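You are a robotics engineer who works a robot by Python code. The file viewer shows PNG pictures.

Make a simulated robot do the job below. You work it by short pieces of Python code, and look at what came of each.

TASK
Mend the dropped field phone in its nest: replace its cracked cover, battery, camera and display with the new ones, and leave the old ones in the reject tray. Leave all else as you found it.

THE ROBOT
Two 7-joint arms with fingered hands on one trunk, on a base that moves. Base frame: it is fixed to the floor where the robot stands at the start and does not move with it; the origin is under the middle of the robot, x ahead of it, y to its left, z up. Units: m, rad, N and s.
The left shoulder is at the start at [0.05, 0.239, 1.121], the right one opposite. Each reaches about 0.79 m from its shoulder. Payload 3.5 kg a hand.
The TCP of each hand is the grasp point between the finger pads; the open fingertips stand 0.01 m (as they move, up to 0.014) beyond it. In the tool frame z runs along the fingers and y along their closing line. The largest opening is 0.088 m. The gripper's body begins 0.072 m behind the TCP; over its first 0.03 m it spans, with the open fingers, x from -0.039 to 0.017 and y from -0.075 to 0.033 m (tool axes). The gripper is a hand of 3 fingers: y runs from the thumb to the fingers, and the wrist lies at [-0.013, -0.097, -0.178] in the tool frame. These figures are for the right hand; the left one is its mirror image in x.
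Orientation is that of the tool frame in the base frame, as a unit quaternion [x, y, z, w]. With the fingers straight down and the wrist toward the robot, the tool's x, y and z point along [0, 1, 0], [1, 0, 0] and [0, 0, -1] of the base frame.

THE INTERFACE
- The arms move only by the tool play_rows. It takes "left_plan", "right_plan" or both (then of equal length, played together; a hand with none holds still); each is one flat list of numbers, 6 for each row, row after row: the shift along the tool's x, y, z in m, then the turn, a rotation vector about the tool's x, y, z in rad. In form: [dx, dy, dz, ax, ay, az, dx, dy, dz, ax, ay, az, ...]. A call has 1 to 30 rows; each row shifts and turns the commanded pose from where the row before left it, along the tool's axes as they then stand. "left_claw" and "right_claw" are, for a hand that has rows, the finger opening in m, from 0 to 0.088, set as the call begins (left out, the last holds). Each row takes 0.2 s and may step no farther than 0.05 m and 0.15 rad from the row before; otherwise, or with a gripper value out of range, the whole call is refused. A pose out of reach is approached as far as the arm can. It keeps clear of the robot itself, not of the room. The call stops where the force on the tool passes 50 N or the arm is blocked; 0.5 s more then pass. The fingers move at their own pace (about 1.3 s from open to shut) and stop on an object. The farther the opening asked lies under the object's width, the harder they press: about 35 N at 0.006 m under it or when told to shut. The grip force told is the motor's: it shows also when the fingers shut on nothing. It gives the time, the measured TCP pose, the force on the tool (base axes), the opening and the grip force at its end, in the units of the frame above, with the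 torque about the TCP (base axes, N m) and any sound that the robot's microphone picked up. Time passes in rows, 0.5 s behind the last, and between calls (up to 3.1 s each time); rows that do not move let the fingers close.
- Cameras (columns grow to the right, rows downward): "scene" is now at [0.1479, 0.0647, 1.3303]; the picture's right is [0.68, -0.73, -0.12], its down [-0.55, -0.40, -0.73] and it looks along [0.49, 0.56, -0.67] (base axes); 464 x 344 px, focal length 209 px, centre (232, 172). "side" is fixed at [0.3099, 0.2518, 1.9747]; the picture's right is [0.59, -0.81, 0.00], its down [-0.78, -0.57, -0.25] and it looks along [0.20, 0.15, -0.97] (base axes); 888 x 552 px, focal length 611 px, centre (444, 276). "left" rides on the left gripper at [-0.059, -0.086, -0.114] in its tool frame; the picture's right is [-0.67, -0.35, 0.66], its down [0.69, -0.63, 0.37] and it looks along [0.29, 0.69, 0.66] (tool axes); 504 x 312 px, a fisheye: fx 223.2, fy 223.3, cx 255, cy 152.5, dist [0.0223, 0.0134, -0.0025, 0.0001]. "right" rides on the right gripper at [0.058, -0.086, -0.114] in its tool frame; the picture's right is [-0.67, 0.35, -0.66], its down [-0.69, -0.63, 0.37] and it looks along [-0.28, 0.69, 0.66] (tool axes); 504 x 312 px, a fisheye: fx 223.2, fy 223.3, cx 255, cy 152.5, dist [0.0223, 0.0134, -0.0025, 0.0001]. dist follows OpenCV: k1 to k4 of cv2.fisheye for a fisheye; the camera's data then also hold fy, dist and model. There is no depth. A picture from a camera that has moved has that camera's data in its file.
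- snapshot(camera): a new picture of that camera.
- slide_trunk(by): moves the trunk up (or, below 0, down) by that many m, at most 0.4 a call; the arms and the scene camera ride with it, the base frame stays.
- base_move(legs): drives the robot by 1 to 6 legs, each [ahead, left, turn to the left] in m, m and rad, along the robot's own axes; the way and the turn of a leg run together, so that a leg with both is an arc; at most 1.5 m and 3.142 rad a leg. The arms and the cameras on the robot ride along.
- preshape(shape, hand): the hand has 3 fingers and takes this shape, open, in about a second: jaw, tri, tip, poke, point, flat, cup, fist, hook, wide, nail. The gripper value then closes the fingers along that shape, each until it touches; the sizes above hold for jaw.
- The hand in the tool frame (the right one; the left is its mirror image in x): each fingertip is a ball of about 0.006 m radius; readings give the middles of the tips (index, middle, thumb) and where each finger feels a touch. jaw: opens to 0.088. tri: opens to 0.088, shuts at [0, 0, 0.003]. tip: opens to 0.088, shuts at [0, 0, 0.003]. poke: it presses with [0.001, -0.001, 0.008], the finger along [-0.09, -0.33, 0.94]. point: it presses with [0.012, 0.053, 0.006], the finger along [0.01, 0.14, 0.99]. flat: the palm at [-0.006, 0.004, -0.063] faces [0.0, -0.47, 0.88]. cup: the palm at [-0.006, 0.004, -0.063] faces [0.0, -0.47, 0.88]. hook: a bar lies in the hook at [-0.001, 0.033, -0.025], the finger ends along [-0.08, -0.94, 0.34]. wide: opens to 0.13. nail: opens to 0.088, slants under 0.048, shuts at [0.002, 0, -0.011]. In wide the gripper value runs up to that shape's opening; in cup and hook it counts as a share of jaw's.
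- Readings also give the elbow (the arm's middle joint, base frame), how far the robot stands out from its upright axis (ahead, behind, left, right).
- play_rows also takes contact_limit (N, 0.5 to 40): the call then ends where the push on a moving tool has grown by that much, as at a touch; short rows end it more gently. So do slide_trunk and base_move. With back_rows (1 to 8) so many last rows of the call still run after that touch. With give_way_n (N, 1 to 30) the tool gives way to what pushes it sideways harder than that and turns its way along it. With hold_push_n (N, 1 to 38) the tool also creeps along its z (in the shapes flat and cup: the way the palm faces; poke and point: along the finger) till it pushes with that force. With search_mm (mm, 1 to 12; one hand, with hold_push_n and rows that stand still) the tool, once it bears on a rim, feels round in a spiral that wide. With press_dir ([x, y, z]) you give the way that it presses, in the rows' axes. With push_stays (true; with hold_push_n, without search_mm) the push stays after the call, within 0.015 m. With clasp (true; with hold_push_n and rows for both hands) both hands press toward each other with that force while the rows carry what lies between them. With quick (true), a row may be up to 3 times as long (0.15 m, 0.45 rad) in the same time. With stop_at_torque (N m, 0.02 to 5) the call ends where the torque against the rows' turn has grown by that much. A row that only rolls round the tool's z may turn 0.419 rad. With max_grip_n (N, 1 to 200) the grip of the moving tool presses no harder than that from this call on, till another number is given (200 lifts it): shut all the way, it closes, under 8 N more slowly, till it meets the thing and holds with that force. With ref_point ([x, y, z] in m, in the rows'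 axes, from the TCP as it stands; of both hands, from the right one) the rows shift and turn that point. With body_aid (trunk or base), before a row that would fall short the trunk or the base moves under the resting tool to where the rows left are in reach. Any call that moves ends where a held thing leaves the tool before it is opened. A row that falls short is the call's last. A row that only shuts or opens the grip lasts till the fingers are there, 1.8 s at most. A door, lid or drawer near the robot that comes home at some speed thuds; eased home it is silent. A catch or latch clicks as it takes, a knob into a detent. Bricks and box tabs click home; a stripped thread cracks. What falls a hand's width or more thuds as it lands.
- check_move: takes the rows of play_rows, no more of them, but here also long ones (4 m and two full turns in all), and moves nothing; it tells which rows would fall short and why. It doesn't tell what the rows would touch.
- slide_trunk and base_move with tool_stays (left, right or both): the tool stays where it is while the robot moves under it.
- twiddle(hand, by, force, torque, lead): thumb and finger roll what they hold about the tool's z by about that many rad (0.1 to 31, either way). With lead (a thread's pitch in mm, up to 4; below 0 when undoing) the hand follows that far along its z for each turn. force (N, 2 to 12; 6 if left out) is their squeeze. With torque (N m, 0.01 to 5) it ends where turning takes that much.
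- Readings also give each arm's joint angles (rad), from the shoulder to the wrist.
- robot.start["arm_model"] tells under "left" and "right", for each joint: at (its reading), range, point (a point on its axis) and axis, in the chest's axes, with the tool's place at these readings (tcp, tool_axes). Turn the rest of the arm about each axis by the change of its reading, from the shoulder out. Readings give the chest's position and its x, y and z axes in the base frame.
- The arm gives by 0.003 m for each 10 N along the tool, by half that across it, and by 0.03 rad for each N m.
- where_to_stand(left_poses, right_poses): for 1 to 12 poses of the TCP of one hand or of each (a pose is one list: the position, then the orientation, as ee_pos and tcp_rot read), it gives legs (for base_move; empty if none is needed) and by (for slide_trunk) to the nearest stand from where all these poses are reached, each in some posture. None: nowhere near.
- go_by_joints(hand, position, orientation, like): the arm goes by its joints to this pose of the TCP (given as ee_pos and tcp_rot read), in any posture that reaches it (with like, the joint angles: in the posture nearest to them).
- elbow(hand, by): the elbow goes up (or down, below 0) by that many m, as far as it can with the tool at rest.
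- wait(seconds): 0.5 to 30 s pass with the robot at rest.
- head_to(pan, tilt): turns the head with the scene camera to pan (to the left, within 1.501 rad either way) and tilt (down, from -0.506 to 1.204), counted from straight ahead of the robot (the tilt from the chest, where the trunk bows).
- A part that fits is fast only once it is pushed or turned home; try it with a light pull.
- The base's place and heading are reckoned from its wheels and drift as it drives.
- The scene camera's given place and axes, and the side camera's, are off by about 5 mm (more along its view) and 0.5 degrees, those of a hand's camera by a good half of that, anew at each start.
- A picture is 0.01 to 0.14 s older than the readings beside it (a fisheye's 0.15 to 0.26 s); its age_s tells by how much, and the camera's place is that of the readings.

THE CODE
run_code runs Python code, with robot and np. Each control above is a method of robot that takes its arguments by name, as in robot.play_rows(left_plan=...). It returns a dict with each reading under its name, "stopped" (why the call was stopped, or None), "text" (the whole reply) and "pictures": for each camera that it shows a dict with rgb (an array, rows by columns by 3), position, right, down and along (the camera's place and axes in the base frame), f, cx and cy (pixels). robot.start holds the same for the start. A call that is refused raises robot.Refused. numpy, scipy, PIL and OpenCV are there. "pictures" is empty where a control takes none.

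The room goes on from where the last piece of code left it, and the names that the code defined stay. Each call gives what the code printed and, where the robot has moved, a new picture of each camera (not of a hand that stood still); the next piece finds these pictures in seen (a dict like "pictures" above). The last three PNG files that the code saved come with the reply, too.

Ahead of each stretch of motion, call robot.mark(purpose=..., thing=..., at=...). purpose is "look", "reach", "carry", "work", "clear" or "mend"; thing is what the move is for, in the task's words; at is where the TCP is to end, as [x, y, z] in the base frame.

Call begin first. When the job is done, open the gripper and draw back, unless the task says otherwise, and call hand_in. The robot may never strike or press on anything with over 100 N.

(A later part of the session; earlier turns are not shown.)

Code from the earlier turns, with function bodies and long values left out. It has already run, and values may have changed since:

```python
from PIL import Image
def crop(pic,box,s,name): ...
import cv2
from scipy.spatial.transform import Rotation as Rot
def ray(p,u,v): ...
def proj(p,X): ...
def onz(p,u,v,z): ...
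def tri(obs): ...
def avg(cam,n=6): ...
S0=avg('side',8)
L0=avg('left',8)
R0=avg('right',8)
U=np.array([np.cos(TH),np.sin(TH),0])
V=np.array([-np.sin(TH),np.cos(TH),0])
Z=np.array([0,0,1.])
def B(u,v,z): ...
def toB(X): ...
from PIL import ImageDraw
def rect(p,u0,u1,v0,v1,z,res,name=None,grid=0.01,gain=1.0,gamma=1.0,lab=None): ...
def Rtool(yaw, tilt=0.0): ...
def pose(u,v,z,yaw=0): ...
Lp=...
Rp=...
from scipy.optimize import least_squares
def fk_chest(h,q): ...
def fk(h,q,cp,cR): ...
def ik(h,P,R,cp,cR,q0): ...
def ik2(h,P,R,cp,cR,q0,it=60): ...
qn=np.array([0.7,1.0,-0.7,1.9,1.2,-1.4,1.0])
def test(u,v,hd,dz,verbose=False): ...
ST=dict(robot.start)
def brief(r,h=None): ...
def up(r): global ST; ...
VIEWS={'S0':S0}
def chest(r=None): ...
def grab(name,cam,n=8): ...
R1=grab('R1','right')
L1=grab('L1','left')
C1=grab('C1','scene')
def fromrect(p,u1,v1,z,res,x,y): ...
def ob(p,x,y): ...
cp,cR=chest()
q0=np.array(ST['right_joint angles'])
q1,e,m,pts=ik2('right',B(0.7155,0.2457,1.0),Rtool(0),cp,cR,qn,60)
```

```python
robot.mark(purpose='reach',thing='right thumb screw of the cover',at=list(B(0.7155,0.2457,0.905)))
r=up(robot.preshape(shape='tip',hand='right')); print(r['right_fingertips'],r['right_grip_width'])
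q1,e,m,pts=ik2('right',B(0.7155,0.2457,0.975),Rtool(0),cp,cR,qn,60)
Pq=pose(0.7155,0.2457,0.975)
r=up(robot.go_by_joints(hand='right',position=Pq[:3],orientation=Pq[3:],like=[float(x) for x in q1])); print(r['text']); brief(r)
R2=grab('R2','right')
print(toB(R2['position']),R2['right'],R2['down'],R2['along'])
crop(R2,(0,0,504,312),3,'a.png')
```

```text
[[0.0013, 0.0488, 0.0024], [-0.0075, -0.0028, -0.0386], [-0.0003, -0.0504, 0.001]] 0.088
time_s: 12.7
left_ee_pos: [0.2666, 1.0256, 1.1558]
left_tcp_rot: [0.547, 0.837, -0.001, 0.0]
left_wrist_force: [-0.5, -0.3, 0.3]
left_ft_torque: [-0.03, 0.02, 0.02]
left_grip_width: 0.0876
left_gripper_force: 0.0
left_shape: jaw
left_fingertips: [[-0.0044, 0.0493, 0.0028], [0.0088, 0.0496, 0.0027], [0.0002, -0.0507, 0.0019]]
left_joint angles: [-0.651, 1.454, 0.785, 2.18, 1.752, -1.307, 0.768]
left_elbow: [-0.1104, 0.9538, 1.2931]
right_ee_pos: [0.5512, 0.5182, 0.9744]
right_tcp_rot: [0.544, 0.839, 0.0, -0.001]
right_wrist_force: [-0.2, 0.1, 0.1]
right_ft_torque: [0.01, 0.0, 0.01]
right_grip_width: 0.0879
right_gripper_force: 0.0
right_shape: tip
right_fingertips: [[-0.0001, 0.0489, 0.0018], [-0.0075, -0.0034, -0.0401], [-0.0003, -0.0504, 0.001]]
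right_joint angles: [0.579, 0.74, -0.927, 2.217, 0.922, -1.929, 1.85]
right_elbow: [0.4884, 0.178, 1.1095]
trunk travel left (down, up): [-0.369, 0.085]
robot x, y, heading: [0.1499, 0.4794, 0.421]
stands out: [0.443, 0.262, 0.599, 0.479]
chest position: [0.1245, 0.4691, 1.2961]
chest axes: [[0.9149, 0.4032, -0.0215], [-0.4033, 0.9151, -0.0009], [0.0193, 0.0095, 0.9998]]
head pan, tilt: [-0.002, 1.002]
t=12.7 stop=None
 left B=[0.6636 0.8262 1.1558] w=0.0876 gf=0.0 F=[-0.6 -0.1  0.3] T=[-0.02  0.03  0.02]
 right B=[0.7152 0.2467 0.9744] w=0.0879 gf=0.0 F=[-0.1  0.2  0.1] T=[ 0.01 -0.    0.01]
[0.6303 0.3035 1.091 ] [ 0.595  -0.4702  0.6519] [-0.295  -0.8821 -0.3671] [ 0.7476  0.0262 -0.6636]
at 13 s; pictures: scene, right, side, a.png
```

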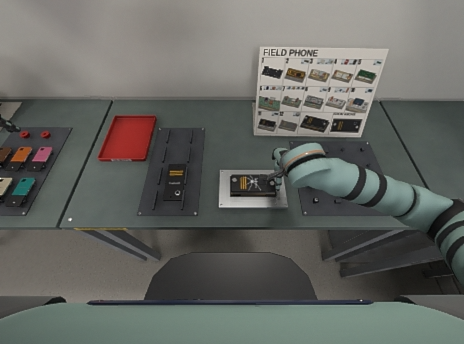

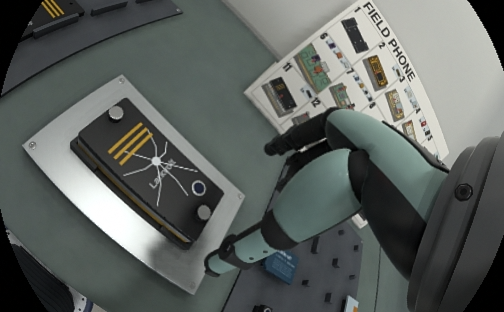

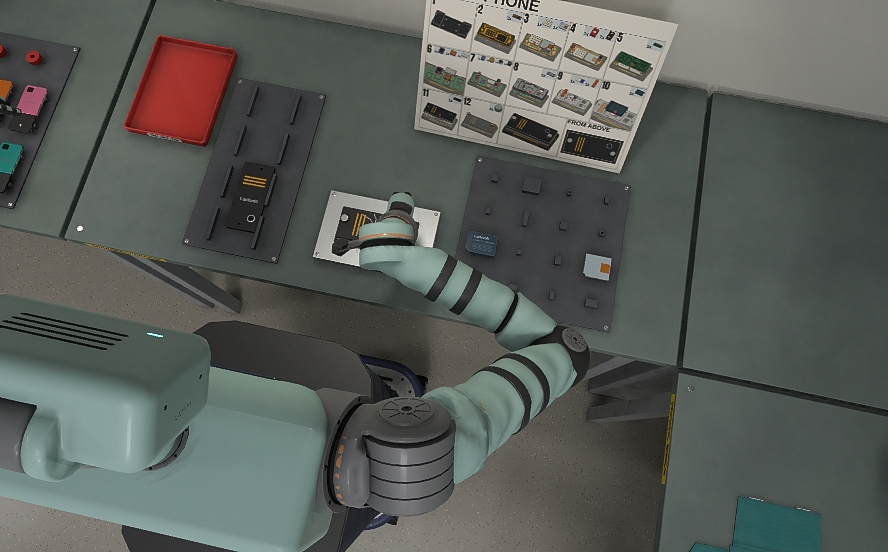

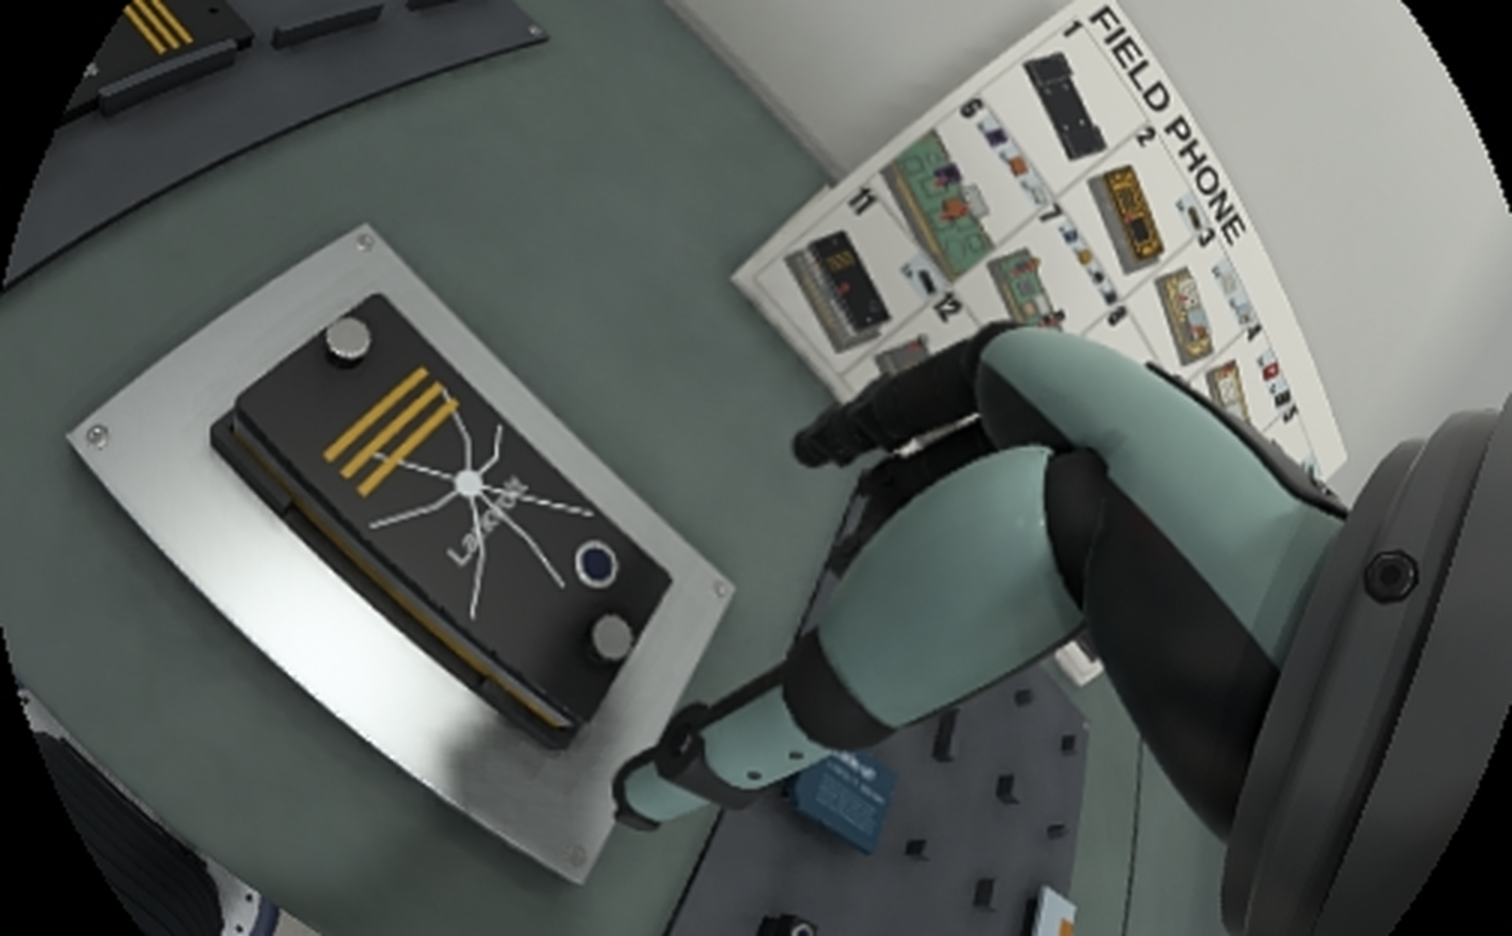

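```python
a=[robot.snapshot(camera='right')['pictures']['right'] for _ in range(3)]
for x in a: print(x['position'],x['along'])
rect(R2,0.64,0.81,0.18,0.43,0.901,0.00016,'a.png',grid=0.01,gamma=0.7)
def show(p,box,s,name,pts=None,gamma=0.7,circ=None):
    im=Image.fromarray((255*(p['rgb']/255.)**gamma).astype(np.uint8)).crop(box)
    im=im.resize((int(im.width*s),int(im.height*s)),Image.BICUBIC); d=ImageDraw.Draw(im)
    for X in (pts if pts is not None else []):
        q=(proj(p,X)-box[:2])*s; d.ellipse([q[0]-1.5,q[1]-1.5,q[0]+1.5,q[1]+1.5],fill=(255,0,0))
    for X,rad in (circ or []):
        n=X-p['position']; n/=np.linalg.norm(n); e1=np.cross(n,[0,0,1.]); e1/=np.linalg.norm(e1); e2=np.cross(n,e1)
        t=np.linspace(0,2*np.pi,40)[:,None]; q=(proj(p,X+rad*(np.cos(t)*e1+np.sin(t)*e2))-box[:2])*s
        d.line([tuple(x) for x in q],fill=(0,255,0))
    step=10 if box[2]-box[0]<200 else 20
    for x in range((box[0]//step+1)*step,box[2],step): d.line([((x-box[0])*s,0),((x-box[0])*s,6)],fill=(255,255,0)); d.text(((x-box[0])*s-8,7),str(x),fill=(255,255,0))
    for y in range((box[1]//step+1)*step,box[3],step): d.line([(0,(y-box[1])*s),(6,(y-box[1])*s)],fill=(255,255,0)); d.text((7,(y-box[1])*s-5),str(y),fill=(255,255,0))
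    im.save(name)
MOUNT={}
for h,sg in (('left',-1),('right',1)):
    qs=[q for q in VIEWS.values() if q['cam']==h]
    Rs=[Rot.from_quat(q['quat']).as_matrix().T@np.stack([q['right'],q['down'],q['along']],1) for q in qs]
    MOUNT[h]=(np.array([0.058 if sg>0 else -0.059,-0.086,-0.114]),Rot.from_matrix(Rs).mean().as_matrix())
def toolof(p,M=None):
    t,Rm=(M or MOUNT)[p['cam']]; Rc=np.stack([p['right'],p['down'],p['along']],1); Rt=Rc@Rm.T
    return p['position']-Rt@t,Rt
pt,Rt=toolof(R2)
show(R2,(180,120,320,290),7,'b.png',circ=[(pt+Rt@t,0.006) for t in R2['tips']],gamma=0.55)
show(R2,(55,85,235,260),7,'c.png',gamma=0.55)
```

```text
[0.4505 0.5352 1.091 ] [ 0.7476  0.0262 -0.6636]
[0.4505 0.5352 1.091 ] [ 0.7476  0.0262 -0.6636]
[0.4505 0.5352 1.091 ] [ 0.7476  0.0262 -0.6636]
at 13 s; pictures: a.png, b.png, c.png
```

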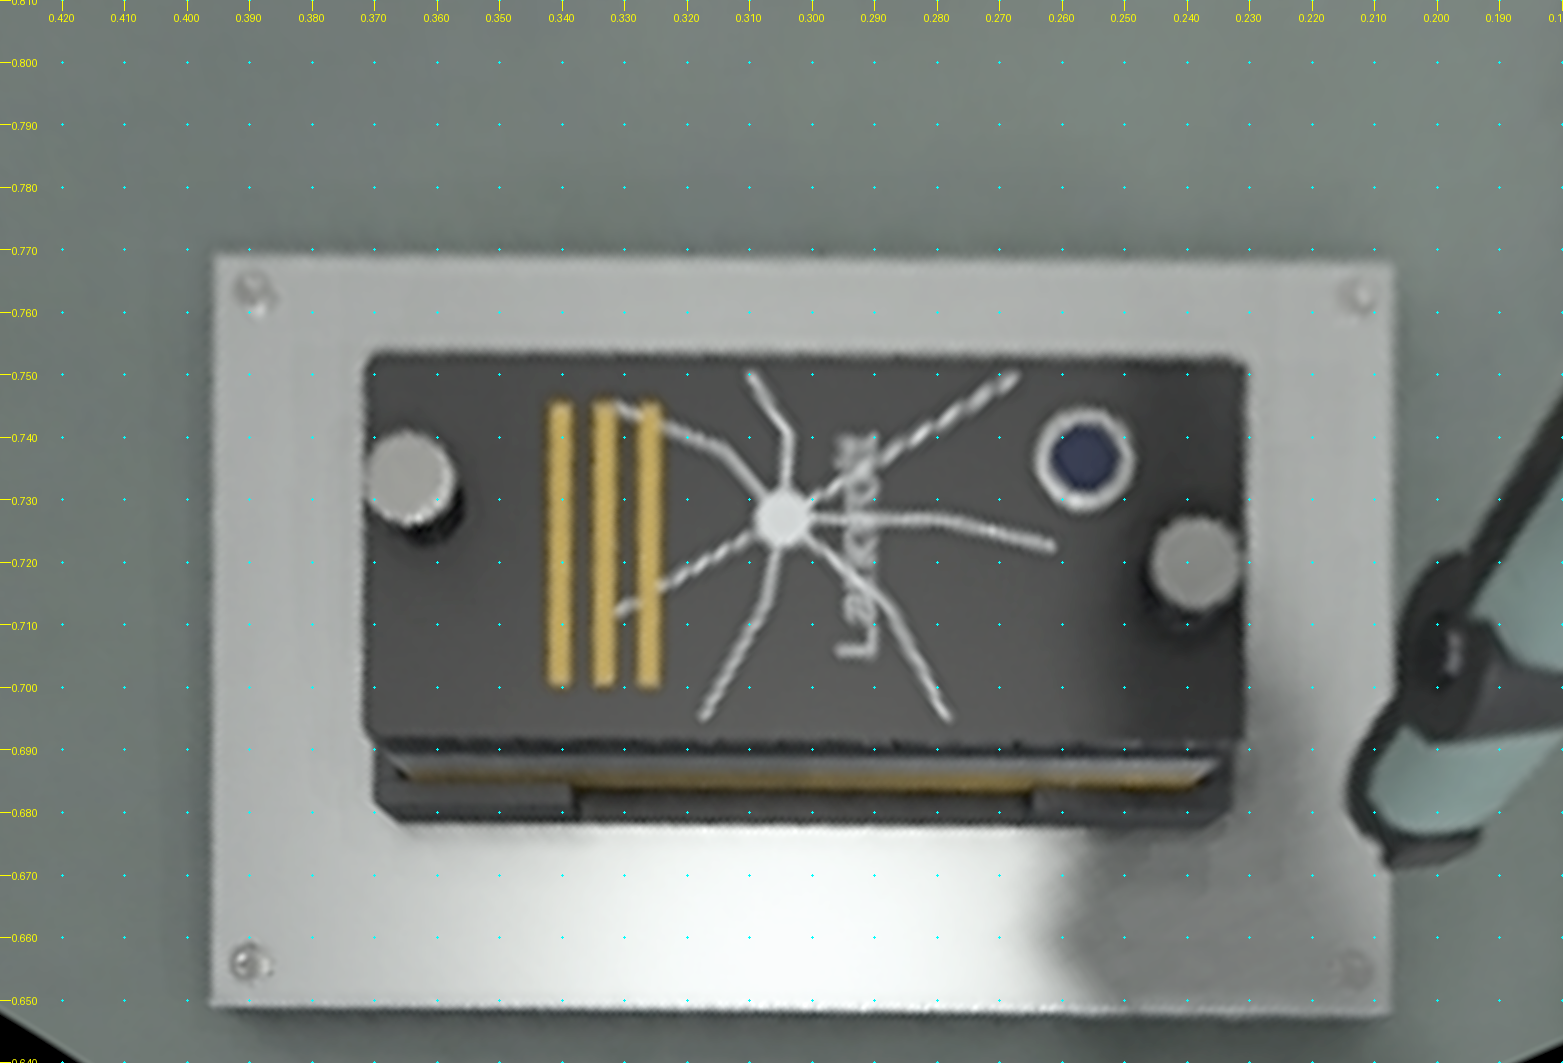

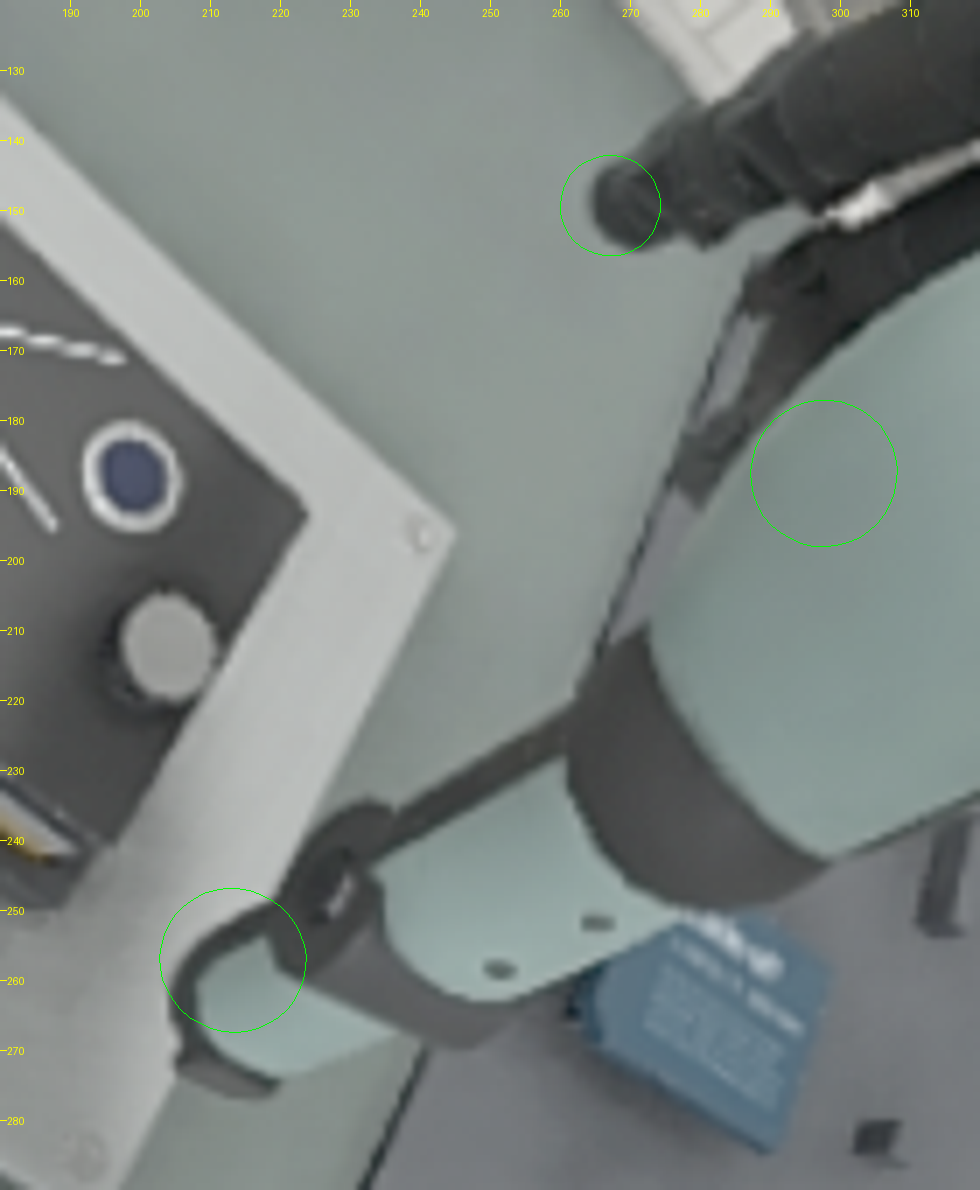

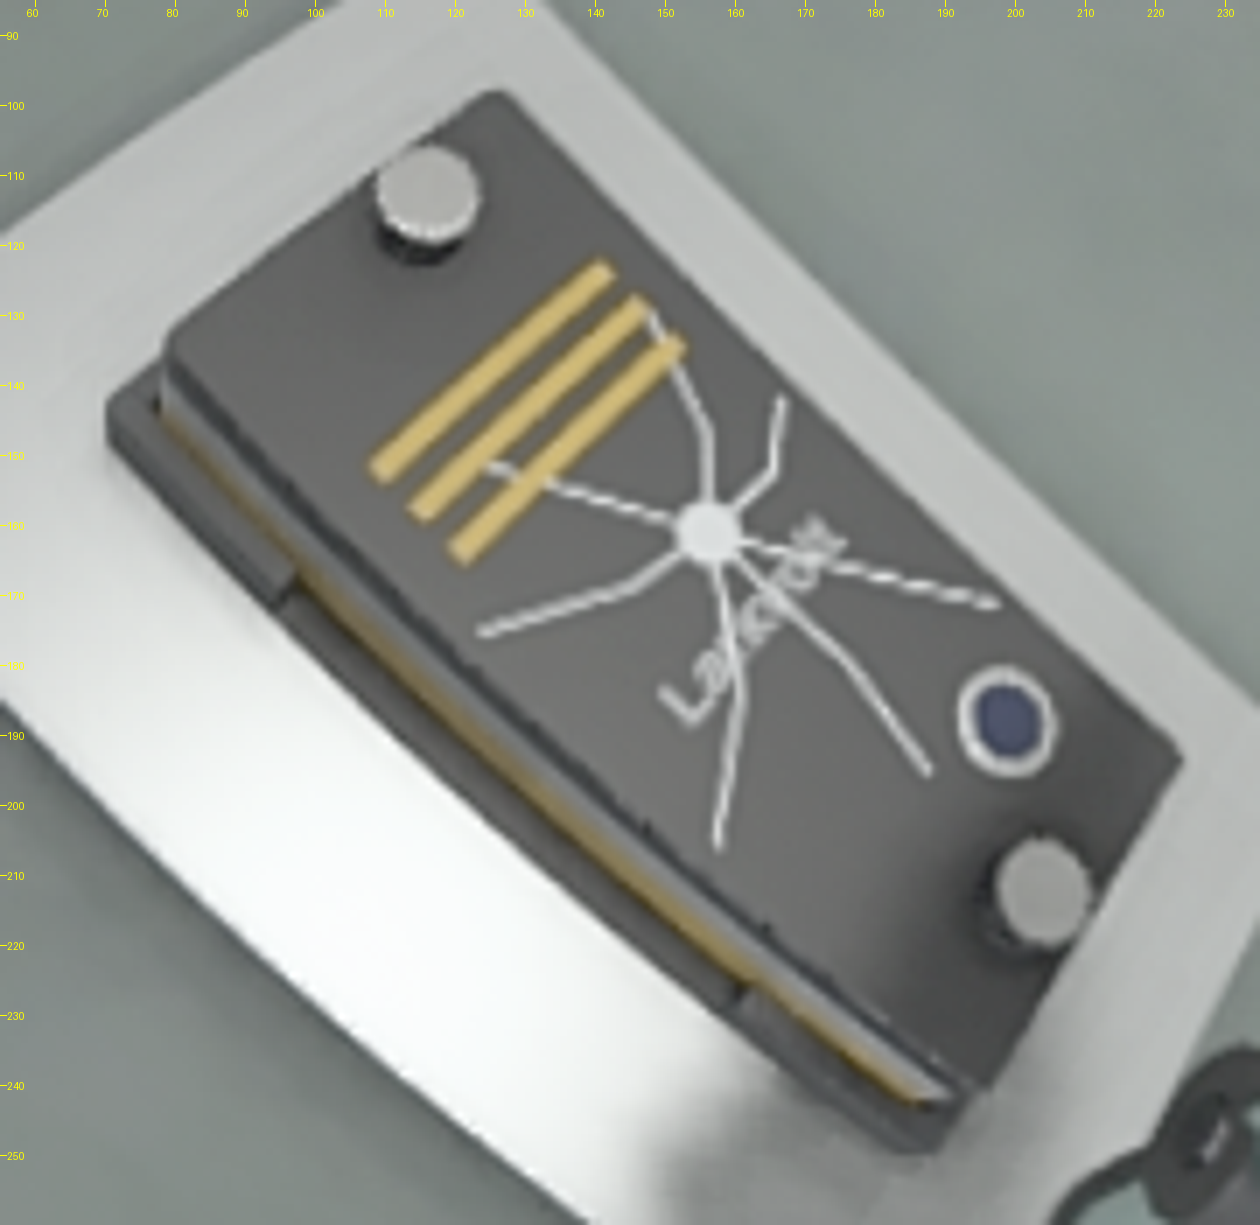

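```python
from scipy.ndimage import map_coordinates, gaussian_filter1d
def gray(p,ch=None):
    key='_g'+str(ch)
    if key not in p:
        a=p['rgb'].astype(float); p[key]=a.mean(2) if ch is None else a@np.array(ch,float)
    return p[key]
def samp(p,q,ch=None): return map_coordinates(gray(p,ch),[q[...,1]-0.5,q[...,0]-0.5],order=3,mode='nearest',prefilter=True)
def rays(p,q):
    q=np.asarray(q,float); x=(q[...,0]-p['cx'])/p['f']; y=(q[...,1]-p['cy'])/p.get('fy',p['f'])
    if p.get('model')=='fisheye':
        td=np.hypot(x,y); k=p['dist']; t=td.copy()
        for _ in range(12): t=td/(1+k[0]*t**2+k[1]*t**4+k[2]*t**6+k[3]*t**8)
        s=np.sin(t)/np.maximum(td,1e-9); d=np.stack([x*s,y*s,np.cos(t)],-1)
    else: d=np.stack([x,y,np.ones_like(x)],-1); d/=np.linalg.norm(d,axis=-1,keepdims=True)
    return d
RB=np.stack([U,V,Z],1)   # bench->base
def camR(p): return np.stack([p['right'],p['down'],p['along']],1)
def backB(p,q,z):
    d=rays(p,q)@camR(p).T@RB; c=toB(p['position']); return c+d*((z-c[2])/d[...,2])[...,None]
def projB(p,X): return proj(p,np.asarray(X)@RB.T)
def find_edges(p,X,N,srch,pol,ch=None,thr=3.0):
    # X,N in bench coords; pol=+1: brighter along N
    s=np.linspace(-srch,srch,41); pts=X[:,None]+N[:,None]*s[None,:,None]
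    q=projB(p,pts); H,W=p['rgb'].shape[:2]
    ok=(q[...,0].min(1)>2)&(q[...,0].max(1)<W-2)&(q[...,1].min(1)>2)&(q[...,1].max(1)<H-2)
    if p.get('model')=='fisheye': ok&=(np.hypot(q[...,0]-p['cx'],q[...,1]-p['cy']).max(1)<252)
    I=samp(p,q,ch); dpx=np.linalg.norm(q[:,1]-q[:,0],axis=1)
    g=gaussian_filter1d(I,1.0,axis=1,order=1)/dpx[:,None]; g=g*pol if pol else np.abs(g)
    i=g[:,1:-1].argmax(1)+1; n=np.arange(len(X)); a,b,c=g[n,i-1],g[n,i],g[n,i+1]
    ok&=(b>thr)&(b>=a)&(b>=c)&(i>1)&(i<39)
    off=np.clip(0.5*(a-c)/np.minimum(a-2*b+c,-1e-9),-1,1); ss=s[i]+off*(s[1]-s[0])
    return projB(p,X+N*ss[:,None]),ok,ss
def fit_circle(p,c,rad,pol=-1,srch=0.002,ch=None,arc=(0,2*np.pi),fixr=False):
    c=np.array(c,float)
    for it in range(3):
        t=np.linspace(arc[0],arc[1],48,endpoint=False); N=np.stack([np.cos(t),np.sin(t),0*t],1)
        q,ok,ss=find_edges(p,c+rad*N,N,srch,pol,ch); Y=backB(p,q[ok],c[2])
        s=least_squares(lambda x:(np.hypot(Y[:,0]-x[0],Y[:,1]-x[1])-(rad if fixr else x[2]))*1e3,[c[0],c[1],rad],loss='soft_l1',f_scale=0.15,x_scale=1e-3)
        c[:2]=s.x[:2]; rad=rad if fixr else s.x[2]
    return c,rad,np.median(np.abs(s.fun)),ok.sum()
def blob(p,c,rad,pol=1):
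    c=np.array(c,float)
    for it in range(4):
        g=np.linspace(-rad,rad,31); A,Bv=np.meshgrid(g,g); m=np.hypot(A,Bv)<=rad
        X=c+np.stack([A[m],Bv[m],0*A[m]],1); I=pol*samp(p,projB(p,X)); rr=np.hypot(A[m],Bv[m])
        bg=np.median(I[rr>0.85*rad]); hi=np.percentile(I,92); w=np.clip((I-bg)/(hi-bg)-0.2,0,0.35)
        c=(X*w[:,None]).sum(0)/w.sum()
    return c
OBS={}  # (view,landmark)->pixel, sigma
def setobs(v,l,X,sig=0.3): OBS[(v,l)]=(projB(VIEWS[v],X),sig)
# circles on the phone
for v,init in {'R2':{'scrL':(364,0.7335,0.3645),'scrR':(0,0.7198,0.2383),'lens':(0,0.7365,0.2563),'crack':(0,0.727,0.3045)}}.items():
    for l,(_,u_,v_) in init.items():
        c,rad,e,n=fit_circle(VIEWS[v],(u_,v_,0.901),{'lens':0.008,'crack':0.004}.get(l,0.0073),srch=0.0015); print(v,l,c,rad,e,n); setobs(v,l,c,0.2)
def rr(v,x,y,z):
    p=VIEWS[v]; o=ob(p,x,y); return backB(p,np.array(o[1:]),z)
for v,init in {'R1':{'scrL':(912,601),'scrR':(1136,626),'lens':(1102,590),'crack':(1014,607)},'S0':{'scrL':(764,539),'scrR':(929,555),'lens':(909,530),'crack':(844,544)}}.items():
    for l,xy in init.items():
        c,rad,e,n=fit_circle(VIEWS[v],rr(v,*xy,0.905),{'lens':0.008,'crack':0.004}.get(l,0.007),srch=0.002); print(v,l,c,rad,e,n); setobs(v,l,c,0.25)
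LM={'LNR':(0.639,0.4895,0.853),'LNL':(0.639,0.6657,0.853),'LFR':(0.995,0.488,0.853),'LFL':(0.995,0.665,0.853),
    'RNL':(0.637,0.142,0.853),'RNR':(0.637,-0.152,0.853),'RFL':(0.92,0.142,0.853),'RFR':(0.92,-0.152,0.853),'stud':(0.62,0.875,0.852)}
init={'S0':{'LNR':(615,685),'LNL':(383,685),'LFR':(615,213),'LFL':(383,213),'RNL':(1076,684),'RNR':(1468,684),'RFL':(1076,306),'RFR':(1468,305),'stud':(102,710)},
'C1':{'LNR':(613,682),'LNL':(376,680),'LFR':(616,207),'LFL':(380,204),'RNL':(1076,687),'RNR':(1473,690),'RFL':(1081,304),'RFR':(1474,309),'stud':(93,706)},
'R1':{'LNR':(689,772),'LNL':(393,770),'LFR':(692,172),'LFL':(397,170)},
'L1':{'LNR':(679,763),'LNL':(390,762),'LFR':(684,171),'LFL':(394,168),'stud':(36,790)}}
for v in init:
    for l,xy in init[v].items():
        c=blob(VIEWS[v],rr(v,*xy,0.853),0.009 if l=='stud' else 0.0065); setobs(v,l,c,0.35)
print(backB(R2,np.array([535/3,30/3]),0.853))
OBS[('R2','LFR')]=(np.array([535/3,30.5/3]),0.5)
def fit_line(p,A,Bp,N,pol,srch=0.003,n=40,ch=None,thr=3):
    A=np.array(A,float);Bp=np.array(Bp,float);N=np.array(N,float)
    t=np.linspace(0,1,n); a=np.zeros(2)
    for it in range(2):
        X=A+(Bp-A)*t[:,None]+N*(a[0]+a[1]*t)[:,None]
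        q,ok,ss=find_edges(p,X,np.tile(N,(n,1)),srch if it==0 else min(srch,0.002),pol,ch,thr)
        if ok.sum()<5: return None
        d=(ss+a[0]+a[1]*t)[ok]
        s=least_squares(lambda x:(x[0]+x[1]*t[ok]-d)*1e3,[np.median(d),0],loss='cauchy',f_scale=0.15,x_scale=1e-3); a=s.x
    return A+N*a[0],Bp+N*(a[0]+a[1]),np.median(np.abs(s.fun)),ok.sum()
def isect(l1,l2):
    p,r=l1[0][:2],(l1[1]-l1[0])[:2]; q,s=l2[0][:2],(l2[1]-l2[0])[:2]
    t=np.linalg.solve(np.stack([r,-s],1),q-p)[0]; return np.r_[p+t*r,l1[0][2]]
def fit_rect(p,u0,u1,v0,v1,z,pol=-1,srch=0.004,m=0.006,ch=None):
    Ls={'N':fit_line(p,(u0,v0+m,z),(u0,v1-m,z),(-1,0,0),pol,srch,ch=ch),'F':fit_line(p,(u1,v0+m,z),(u1,v1-m,z),(1,0,0),pol,srch,ch=ch),
        'R':fit_line(p,(u0+m,v0,z),(u1-m,v0,z),(0,-1,0),pol,srch,ch=ch),'L':fit_line(p,(u0+m,v1,z),(u1-m,v1,z),(0,1,0),pol,srch,ch=ch)}
    print({k:(None if l is None else (round(l[2],2),int(l[3]))) for k,l in Ls.items()})
    return {a+b:isect(Ls[a],Ls[b]) for a in 'NF' for b in 'RL' if Ls[a] and Ls[b]}
for v,box,z in (('R2',(0.6488,0.7688,0.207,0.396),0.901),('R1',(0.653,0.798,0.185,0.412),0.853),('S0',(0.656,0.796,0.196,0.417),0.853),('C1',(0.655,0.80,0.192,0.417),0.853)):
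    cs=fit_rect(VIEWS[v],*box,z); print(v,cs)
    for k,c in cs.items(): setobs(v,'P'+k,c,0.2)
```

```text
R2 scrL [0.7334 0.3646 0.901 ] 0.007084549862643485 0.10986433110682023 48
R2 scrR [0.7199 0.2387 0.901 ] 0.00704548148911467 0.12705661086966646 48
R2 lens [0.7365 0.2564 0.901 ] 0.007832971592818368 0.08721213394582505 48
R2 crack [0.7271 0.3046 0.901 ] 0.004505390052888082 0.14015237650367995 48
R1 scrL [0.7299 0.3621 0.905 ] 0.0066124138884563555 0.11735508161486674 48
R1 scrR [0.7169 0.2425 0.905 ] 0.006438726735256805 0.2924486066480003 48
R1 lens [0.7356 0.2597 0.905 ] 0.00818999897063557 0.2032295079520685 48
R1 crack [0.7265 0.3072 0.905 ] 0.004475694145328578 0.1602655386907922 48
S0 scrL [0.7288 0.3645 0.905 ] 0.006596524386674231 0.14992758607385243 48
S0 scrR [0.717  0.2459 0.905 ] 0.006455510077715996 0.12046797608637143 48
S0 lens [0.7344 0.2601 0.905 ] 0.007689448640177133 0.1492254859145857 48
S0 crack [0.7248 0.3069 0.905 ] 0.004336286911132963 0.09915344411038285 48
[1.0069 0.492  0.853 ]
{'N': (np.float64(0.06), 40), 'F': (np.float64(0.07), 40), 'R': (np.float64(0.15), 33), 'L': (np.float64(0.04), 40)}
R2 {'NR': array([0.6476, 0.2076, 0.901 ]), 'NL': array([0.6491, 0.3961, 0.901 ]), 'FR': array([0.7679, 0.2071, 0.901 ]), 'FL': array([0.7692, 0.3957, 0.901 ])}
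{'N': (np.float64(0.07), 37), 'F': (np.float64(0.08), 39), 'R': (np.float64(0.27), 30), 'L': (np.float64(0.17), 40)}
R1 {'NR': array([0.652 , 0.1854, 0.853 ]), 'NL': array([0.6537, 0.4118, 0.853 ]), 'FR': array([0.7961, 0.1855, 0.853 ]), 'FL': array([0.7977, 0.4111, 0.853 ])}
{'N': (np.float64(0.27), 40), 'F': (np.float64(0.19), 40), 'R': (np.float64(0.21), 40), 'L': (np.float64(0.23), 40)}
S0 {'NR': array([0.6563, 0.1967, 0.853 ]), 'NL': array([0.6556, 0.4167, 0.853 ]), 'FR': array([0.7958, 0.197 , 0.853 ]), 'FL': array([0.7956, 0.4169, 0.853 ])}
{'N': (np.float64(0.1), 40), 'F': (np.float64(0.03), 40), 'R': (np.float64(0.47), 40), 'L': (np.float64(0.31), 40)}
C1 {'NR': array([0.6537, 0.1921, 0.853 ]), 'NL': array([0.6564, 0.4167, 0.853 ]), 'FR': array([0.798 , 0.1915, 0.853 ]), 'FL': array([0.7998, 0.4156, 0.853 ])}
at 13 s; pictures: none, as the robot has not moved
```

```python
TIPOBS=[]  # (view, tool point, pixel, sigma)
TIPOBS.append(('R2',np.array([0.0003,0.0489,0.002]),np.array([270.6,149.2]),1.0))
TIPOBS.append(('R2',np.array([-0.0003,-0.0504,0.001]),np.array([215.0,260.0]),2.0))
SOL={'lm':{},'view':{},'mount':{'left':np.zeros(6),'right':np.zeros(6)}}
LMPRI={}   # landmark -> list of (axis, value, sigma)
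SAMEZ=[['PNR','PNL','PFR','PFL'],['LNR','LNL','LFR','LFL','RNL','RNR','RFL','RFR'],['scrL','scrR']]
def rv(x): return cv2.Rodrigues(np.asarray(x,float))[0]
def tool_read(p):
    t,Rt=toolof(p); return 0.5*(t+p['ee']),Rt
def corrected(p,dv,mount):
    q={k:v for k,v in p.items()}
    if p['cam'] in ('left','right'):
        t,Rt=tool_read(p); t=t+dv[:3]; Rt=rv(dv[3:])@Rt
        m=mount[p['cam']]; t0,Rm=MOUNT[p['cam']]
        q['position']=t+Rt@(t0+m[:3]); Rc=Rt@rv(m[3:])@Rm; q['tp']=t;q['tR']=Rt
    else:
        q['position']=p['position']+dv[:3]; Rc=rv(dv[3:])@camR(p)
    q['right'],q['down'],q['along']=Rc.T
    return q
def BA(verbose=True):
    vs=sorted({v for v,l in OBS}|{o[0] for o in TIPOBS}); ls=sorted({l for v,l in OBS})
    for l in ls:
        if l not in SOL['lm']:
            o=[(VIEWS[v],)+tuple(OBS[(v,l)][0]) for v in vs if (v,l) in OBS]
            SOL['lm'][l]=toB(tri(o)[0]) if len(o)>1 else backB(o[0][0],np.array(o[0][1:]),0.88)
    x0=np.concatenate([SOL['view'].get(v,np.zeros(6)) for v in vs]+[SOL['mount']['left'],SOL['mount']['right']]+[SOL['lm'][l] for l in ls])
    nv=len(vs); li={l:i for i,l in enumerate(ls)}
    byv={v:([li[l] for l in ls if (v,l) in OBS],np.array([OBS[(v,l)][0] for l in ls if (v,l) in OBS]),np.array([OBS[(v,l)][1] for l in ls if (v,l) in OBS])) for v in vs}
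    def f(x,det=False):
        dv=x[:6*nv].reshape(-1,6); mount={'left':x[6*nv:6*nv+6],'right':x[6*nv+6:6*nv+12]}; L=x[6*nv+12:].reshape(-1,3); res=[]
        for i,v in enumerate(vs):
            p=corrected(VIEWS[v],dv[i],mount); idx,px,sg=byv[v]
            if len(idx):
                e=(projB(p,L[idx])-px); res.append((e/sg[:,None]).ravel())
                if det: print(v,'dv',np.round(dv[i][:3]@RB*1e3,1),np.round(dv[i][3:]@RB*1e3,1),'rms %.2f'%np.sqrt((e**2).mean()),'worst',ls[idx[np.abs(e).max(1).argmax()]],np.round(np.abs(e).max(),2))
            for o in TIPOBS:
                if o[0]==v:
                    e=proj(p,p['tp']+p['tR']@o[1])-o[2]; res.append(e/o[3])
                    if det: print('   tip',np.round(e,1))
            s={'side':[0.02]*3+[0.02]*3,'scene':[0.006]*3+[0.01]*3}.get(VIEWS[v]['cam'],[0.0006]*3+[0.0012]*3)
            res.append(dv[i]/s)
        for h in mount: res.append(mount[h]/([0.003]*3+[0.005]*3))
        for g in SAMEZ:
            ii=[li[l] for l in g if l in li]
            if ii: res.append((L[ii,2]-L[ii,2].mean())/0.0001)
        for l,pr in LMPRI.items():
            if l in li: res.append(np.array([(L[li[l],a]-val)/s for a,val,s in pr]))
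        for fn in EXTRA: res.append(np.atleast_1d(fn({l:L[i] for l,i in li.items()},{v:corrected(VIEWS[v],dv[i],mount) for i,v in enumerate(vs) if v in EXTRAV})))
        return np.concatenate(res)
    s=least_squares(f,x0,x_scale=1e-3,loss='soft_l1',f_scale=2.0,max_nfev=25); x=s.x
    for i,v in enumerate(vs): SOL['view'][v]=x[6*i:6*i+6]
    SOL['mount']={'left':x[6*nv:6*nv+6],'right':x[6*nv+6:6*nv+12]}
    for l,i in li.items(): SOL['lm'][l]=x[6*nv+12+3*i:6*nv+15+3*i]
    cov=np.sqrt(np.diag(np.linalg.pinv(s.jac.T@s.jac)))
    if verbose:
        f(x,True)
        for k,h in enumerate(('left','right')): print(h,np.round(SOL['mount'][h]*1e3,2),'+-',np.round(cov[6*nv+6*k:6*nv+6*k+6]*1e3,2))
        for l in ls: print(l,SOL['lm'][l])
EXTRA=[];EXTRAV=set()
def CV(v): return corrected(VIEWS[v],SOL['view'].get(v,np.zeros(6)),SOL['mount'])
BA()
```

```text
C1 dv [ 2.5  0.6 -3. ] [-5.3  0.3 -0.8] rms 0.17 worst LNL 0.41
L1 dv [-0.1 -0.1  0.1] [-0.3  0.2 -0.1] rms 0.08 worst LNR 0.19
R1 dv [-0.1 -0.3  0.4] [-0.3  0.1 -0.1] rms 0.11 worst scrR 0.29
R2 dv [ 0.2  0.4 -0.4] [ 0.1  0.  -0.1] rms 0.06 worst LFR 0.2
   tip [-0.6  0.1]
   tip [1.7 0.1]
S0 dv [-6.3  3.8  3.9] [-2.8 -2.7 -9.2] rms 0.12 worst PNR 0.42
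left [-3.12 -2.55 -1.89  3.78 -6.49  1.26] +- [2.39 2.15 2.23 3.64 4.52 3.18]
right [ 1.34  1.74  3.37  2.95 -2.33  1.2 ] +- [1.03 1.21 1.4  2.46 2.28 3.1 ]
LFL [0.991  0.6567 0.8575]
LFR [0.9903 0.4838 0.8575]
LNL [0.6378 0.6599 0.8575]
LNR [0.6366 0.4862 0.8575]
PFL [0.7922 0.4117 0.8654]
PFR [0.7907 0.1932 0.8654]
PNL [0.6531 0.4126 0.8654]
PNR [0.6512 0.1937 0.8654]
RFL [0.9181 0.1384 0.8575]
RFR [ 0.9162 -0.1558  0.8575]
RNL [0.6344 0.1416 0.8575]
RNR [ 0.6319 -0.153   0.8575]
crack [0.7265 0.3063 0.8991]
lens [0.7355 0.259  0.8994]
scrL [0.7287 0.3629 0.9063]
scrR [0.716  0.244  0.9063]
stud [0.6216 0.8729 0.8528]
at 13 s; pictures: none, as the robot has not moved
```

```python
YAW0=-0.0078
EST={}
def sync(h,view=None):
    if view is not None:
        p=CV(view); EST[h]=(toB(p['tp']),p['tR'])
    else:
        pic=ST['pictures'].get(h) if ST.get('pictures') else None
        if pic is None: pic=robot.snapshot(camera=h)['pictures'][h]
        q=dict(pic); q['cam']=h; q['ee']=np.array(ST[h+'_ee_pos']); t,Rt=tool_read(q); EST[h]=(toB(t),Rt)
    return EST[h]
def yawof(R): y=toB(R[:,1]); return np.arctan2(y[1],y[0])
from scipy.spatial.transform import Slerp
def path(h,wps,step=0.035,rstep=0.11,blend=0.03,n=None,nmin=2):
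    # wps: list of (posB, R or None); returns rows
    p0,R0_=EST[h]; Ps=[np.array(p0)]; Rs=[R0_]
    for p,R in wps: Ps.append(np.array(p,float)); Rs.append(Rs[-1] if R is None else R)
    dense=[];dR=[]
    for i in range(len(Ps)-1):
        sl=Slerp([0,1],Rot.from_matrix([Rs[i],Rs[i+1]]))
        ang=Rot.from_matrix(Rs[i].T@Rs[i+1]).magnitude()
        m=max(2,int(max(np.linalg.norm(Ps[i+1]-Ps[i]),ang*step/rstep)/0.0005))
        t=np.linspace(0,1,m,endpoint=False); dense.append(Ps[i]+(Ps[i+1]-Ps[i])*t[:,None]); dR.append((Rot.from_matrix(R0_).inv()*sl(t)).as_rotvec())
    dense=np.vstack(dense+[Ps[-1][None]]); dR=np.vstack(dR+[Rot.from_matrix(R0_.T@Rs[-1]).as_rotvec()[None]])
    A=np.hstack([dense,dR]); k=int(blend/0.0005/2)
    if len(Ps)>2 and k>0:
        N=len(A); S=A.copy()
        for i in range(N):
            kk=min(k,i,N-1-i); S[i]=A[i-kk:i+kk+1].mean(0)
        A=S
    ds=np.maximum(np.linalg.norm(np.diff(A[:,:3],axis=0),axis=1),np.linalg.norm(np.diff(A[:,3:],axis=0),axis=1)*step/rstep)+1e-9
    s=np.r_[0,np.cumsum(ds)]
    if n is None: n=max(nmin,int(np.ceil(s[-1]/step))+2 if s[-1]>step else nmin)
    w=np.ones(n)
    if n>=4: w[0]=0.4;w[-1]=0.3;w[1]=min(w[1],0.8);w[-2]=min(w[-2],0.65)
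    tt=np.r_[0,np.cumsum(w)]/w.sum()*s[-1]
    K=np.stack([np.interp(tt,s,A[:,j]) for j in range(6)],1); rows=[]
    for i in range(n):
        Ra=R0_@rv(K[i,3:]); Rb=R0_@rv(K[i+1,3:])
        rows.append(np.r_[Ra.T@(RB@(K[i+1,:3]-K[i,:3])),Rot.from_matrix(Ra.T@Rb).as_rotvec()])
    return np.array(rows),(Ps[-1],Rs[-1])
def flat(rows): return [float(x) for x in np.asarray(rows).ravel()]
def extra(r):
    known=('time_s','left_ee','left_tcp','left_wrist','left_ft','left_grip','left_shape','left_fingertips','left_joint','left_elbow','right_ee','right_tcp','right_wrist','right_ft','right_grip','right_shape','right_fingertips','right_joint','right_elbow','trunk travel','robot x','stands out','chest','head pan')
    for l in r['text'].split('\n'):
        if not l.startswith(known): print('  >',l)
def mv(h,wps,claw=None,step=0.035,blend=0.03,n=None,hold=0,nmin=2,**kw):
    if not isinstance(wps,list): wps=[wps]
    rows,end=path(h,wps,step=step,blend=blend,n=n,nmin=nmin)
    if hold: rows=np.vstack([rows,np.zeros((hold,6))])
    a={h+'_plan':flat(rows)}
    if claw is not None: a[h+'_claw']=claw
    r=up(robot.play_rows(**a,**kw)); brief(r,h); extra(r)
    if r['stopped'] or 'hold_push_n' in kw or 'give_way_n' in kw:
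        R=end[1]; sync(h)
        if not r['stopped'] and 'give_way_n' not in kw: EST[h]=(np.r_[end[0][:2],EST[h][0][2]],R) if 'search_mm' not in kw else (EST[h][0],R)
    else: EST[h]=end
    return r
def still(h,n=2,claw=None,**kw):
    a={h+'_plan':[0.0]*(6*n)}
    if claw is not None: a[h+'_claw']=claw
    r=up(robot.play_rows(**a,**kw)); brief(r,h); extra(r); print('  tips',r[h+'_fingertips'])
    if 'hold_push_n' in kw or r['stopped'] or 'give_way_n' in kw:
        p,R=EST[h]; s=sync(h)
        EST[h]=(s[0] if ('search_mm' in kw or 'give_way_n' in kw) else np.r_[p[:2],s[0][2]],R)
    return r
print(sync('right','R2')); 
r=mv('right',((0.716,0.244,0.925),Rtool(YAW0)),claw=0.03,step=0.015)
print(r['right_fingertips'])
R3=grab('R3','right'); p=CV('R3')
show(p,(150,110,310,270),7,'a.png',circ=[(p['tp']+p['tR']@t,0.006) for t in R3['tips']],pts=[RB@SOL['lm'][l] for l in ('scrR','lens','crack','PFR','PNR')],gamma=0.55)
```

```text
(array([0.7158, 0.2467, 0.9751]), array([[-0.4087,  0.9126, -0.0036],
       [ 0.9126,  0.4088,  0.002 ],
       [ 0.0032, -0.0024, -1.    ]]))
t=14.4 stop=None
 right B=[0.7166 0.2427 0.9262] w=0.0273 gf=0.0 F=[ 0.1 -0.5  0.1] T=[ 0.01  0.03 -0.01]
  > right joints allow a turn about the tool's z of: [1.222, -1.222]
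[[0.0018, 0.0181, 0.0026], [-0.0075, -0.0034, -0.0401], [0.0001, -0.019, 0.0027]]
at 14 s; pictures: scene, right, side, a.png
```

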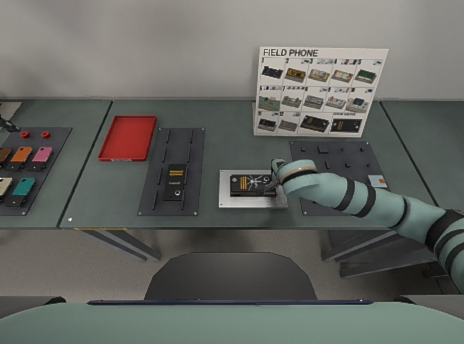

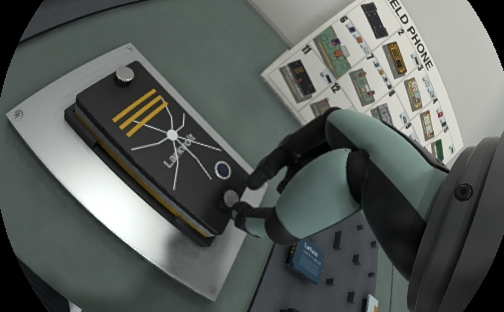

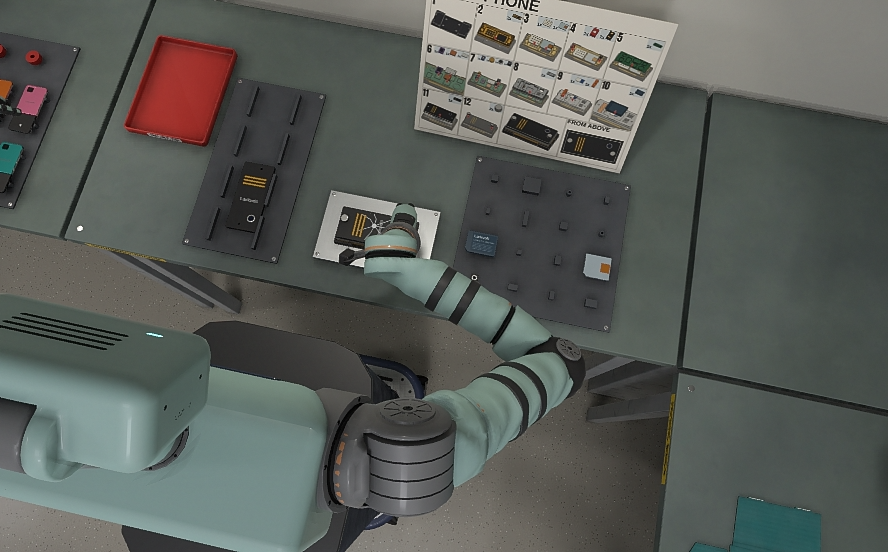

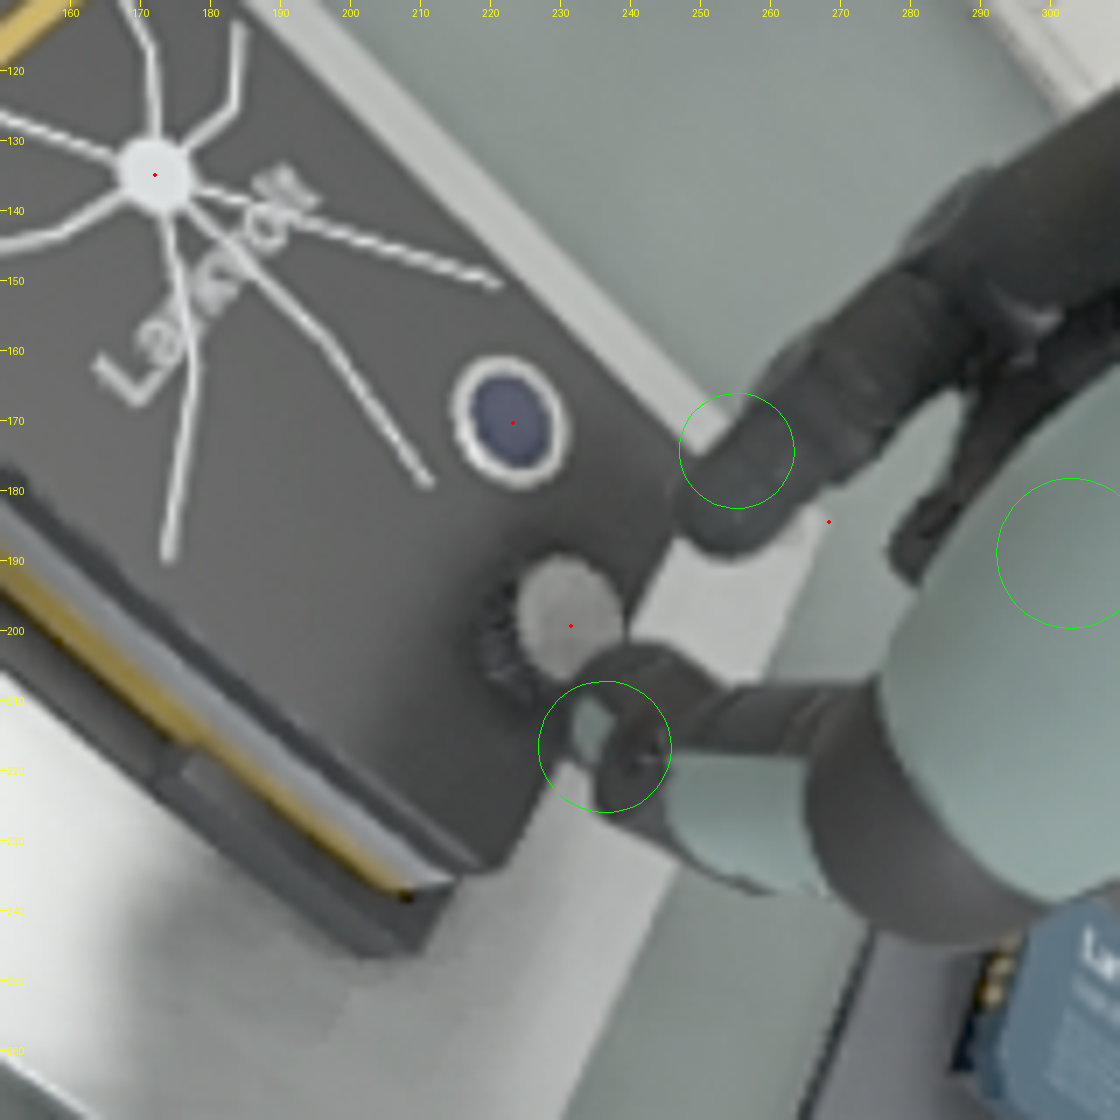

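```python
r=robot.snapshot(camera='right'); print(r['text'])
def rest(h):
    r=robot.snapshot(camera=h); return r
def grab(name,cam,n=6):
    global ST
    rs=[robot.snapshot(camera=cam) for _ in range(n)]; L=[r['pictures'][cam] for r in rs]
    q=dict(L[-1]); q['rgb']=np.clip(np.mean([l['rgb'].astype(float) for l in L[1:]],0),0,255).round().astype(np.uint8); q['cam']=cam
    q['dif']=float(np.abs(L[0]['rgb'].astype(float)-L[-1]['rgb']).mean())
    r=rs[-1]
    if cam in('left','right'):
        if cam+'_ee_pos' not in r: r=ST
        q['ee']=np.array(r[cam+'_ee_pos']); q['quat']=np.array(r[cam+'_tcp_rot']); q['tips']=np.array(r[cam+'_fingertips']); q['w']=r[cam+'_grip_width']
    VIEWS[name]=q; return q
R3=grab('R3','right'); print(R3['tips'],R3['w'],R3['dif'],toB(R3['ee']),toB(toolof(R3)[0]))
p=CV('R3')
show(p,(200,140,300,250),10,'a.png',circ=[(p['tp']+p['tR']@t,0.006) for t in R3['tips']],gamma=0.45)
```

```text
taken
[[ 0.0018  0.0181  0.0026]
 [-0.0075 -0.0034 -0.0401]
 [ 0.0001 -0.019   0.0027]] 0.0273 1.7759102394519062 [0.7166 0.2427 0.9262] [0.7173 0.2425 0.9243]
at 14 s; pictures: a.png
```

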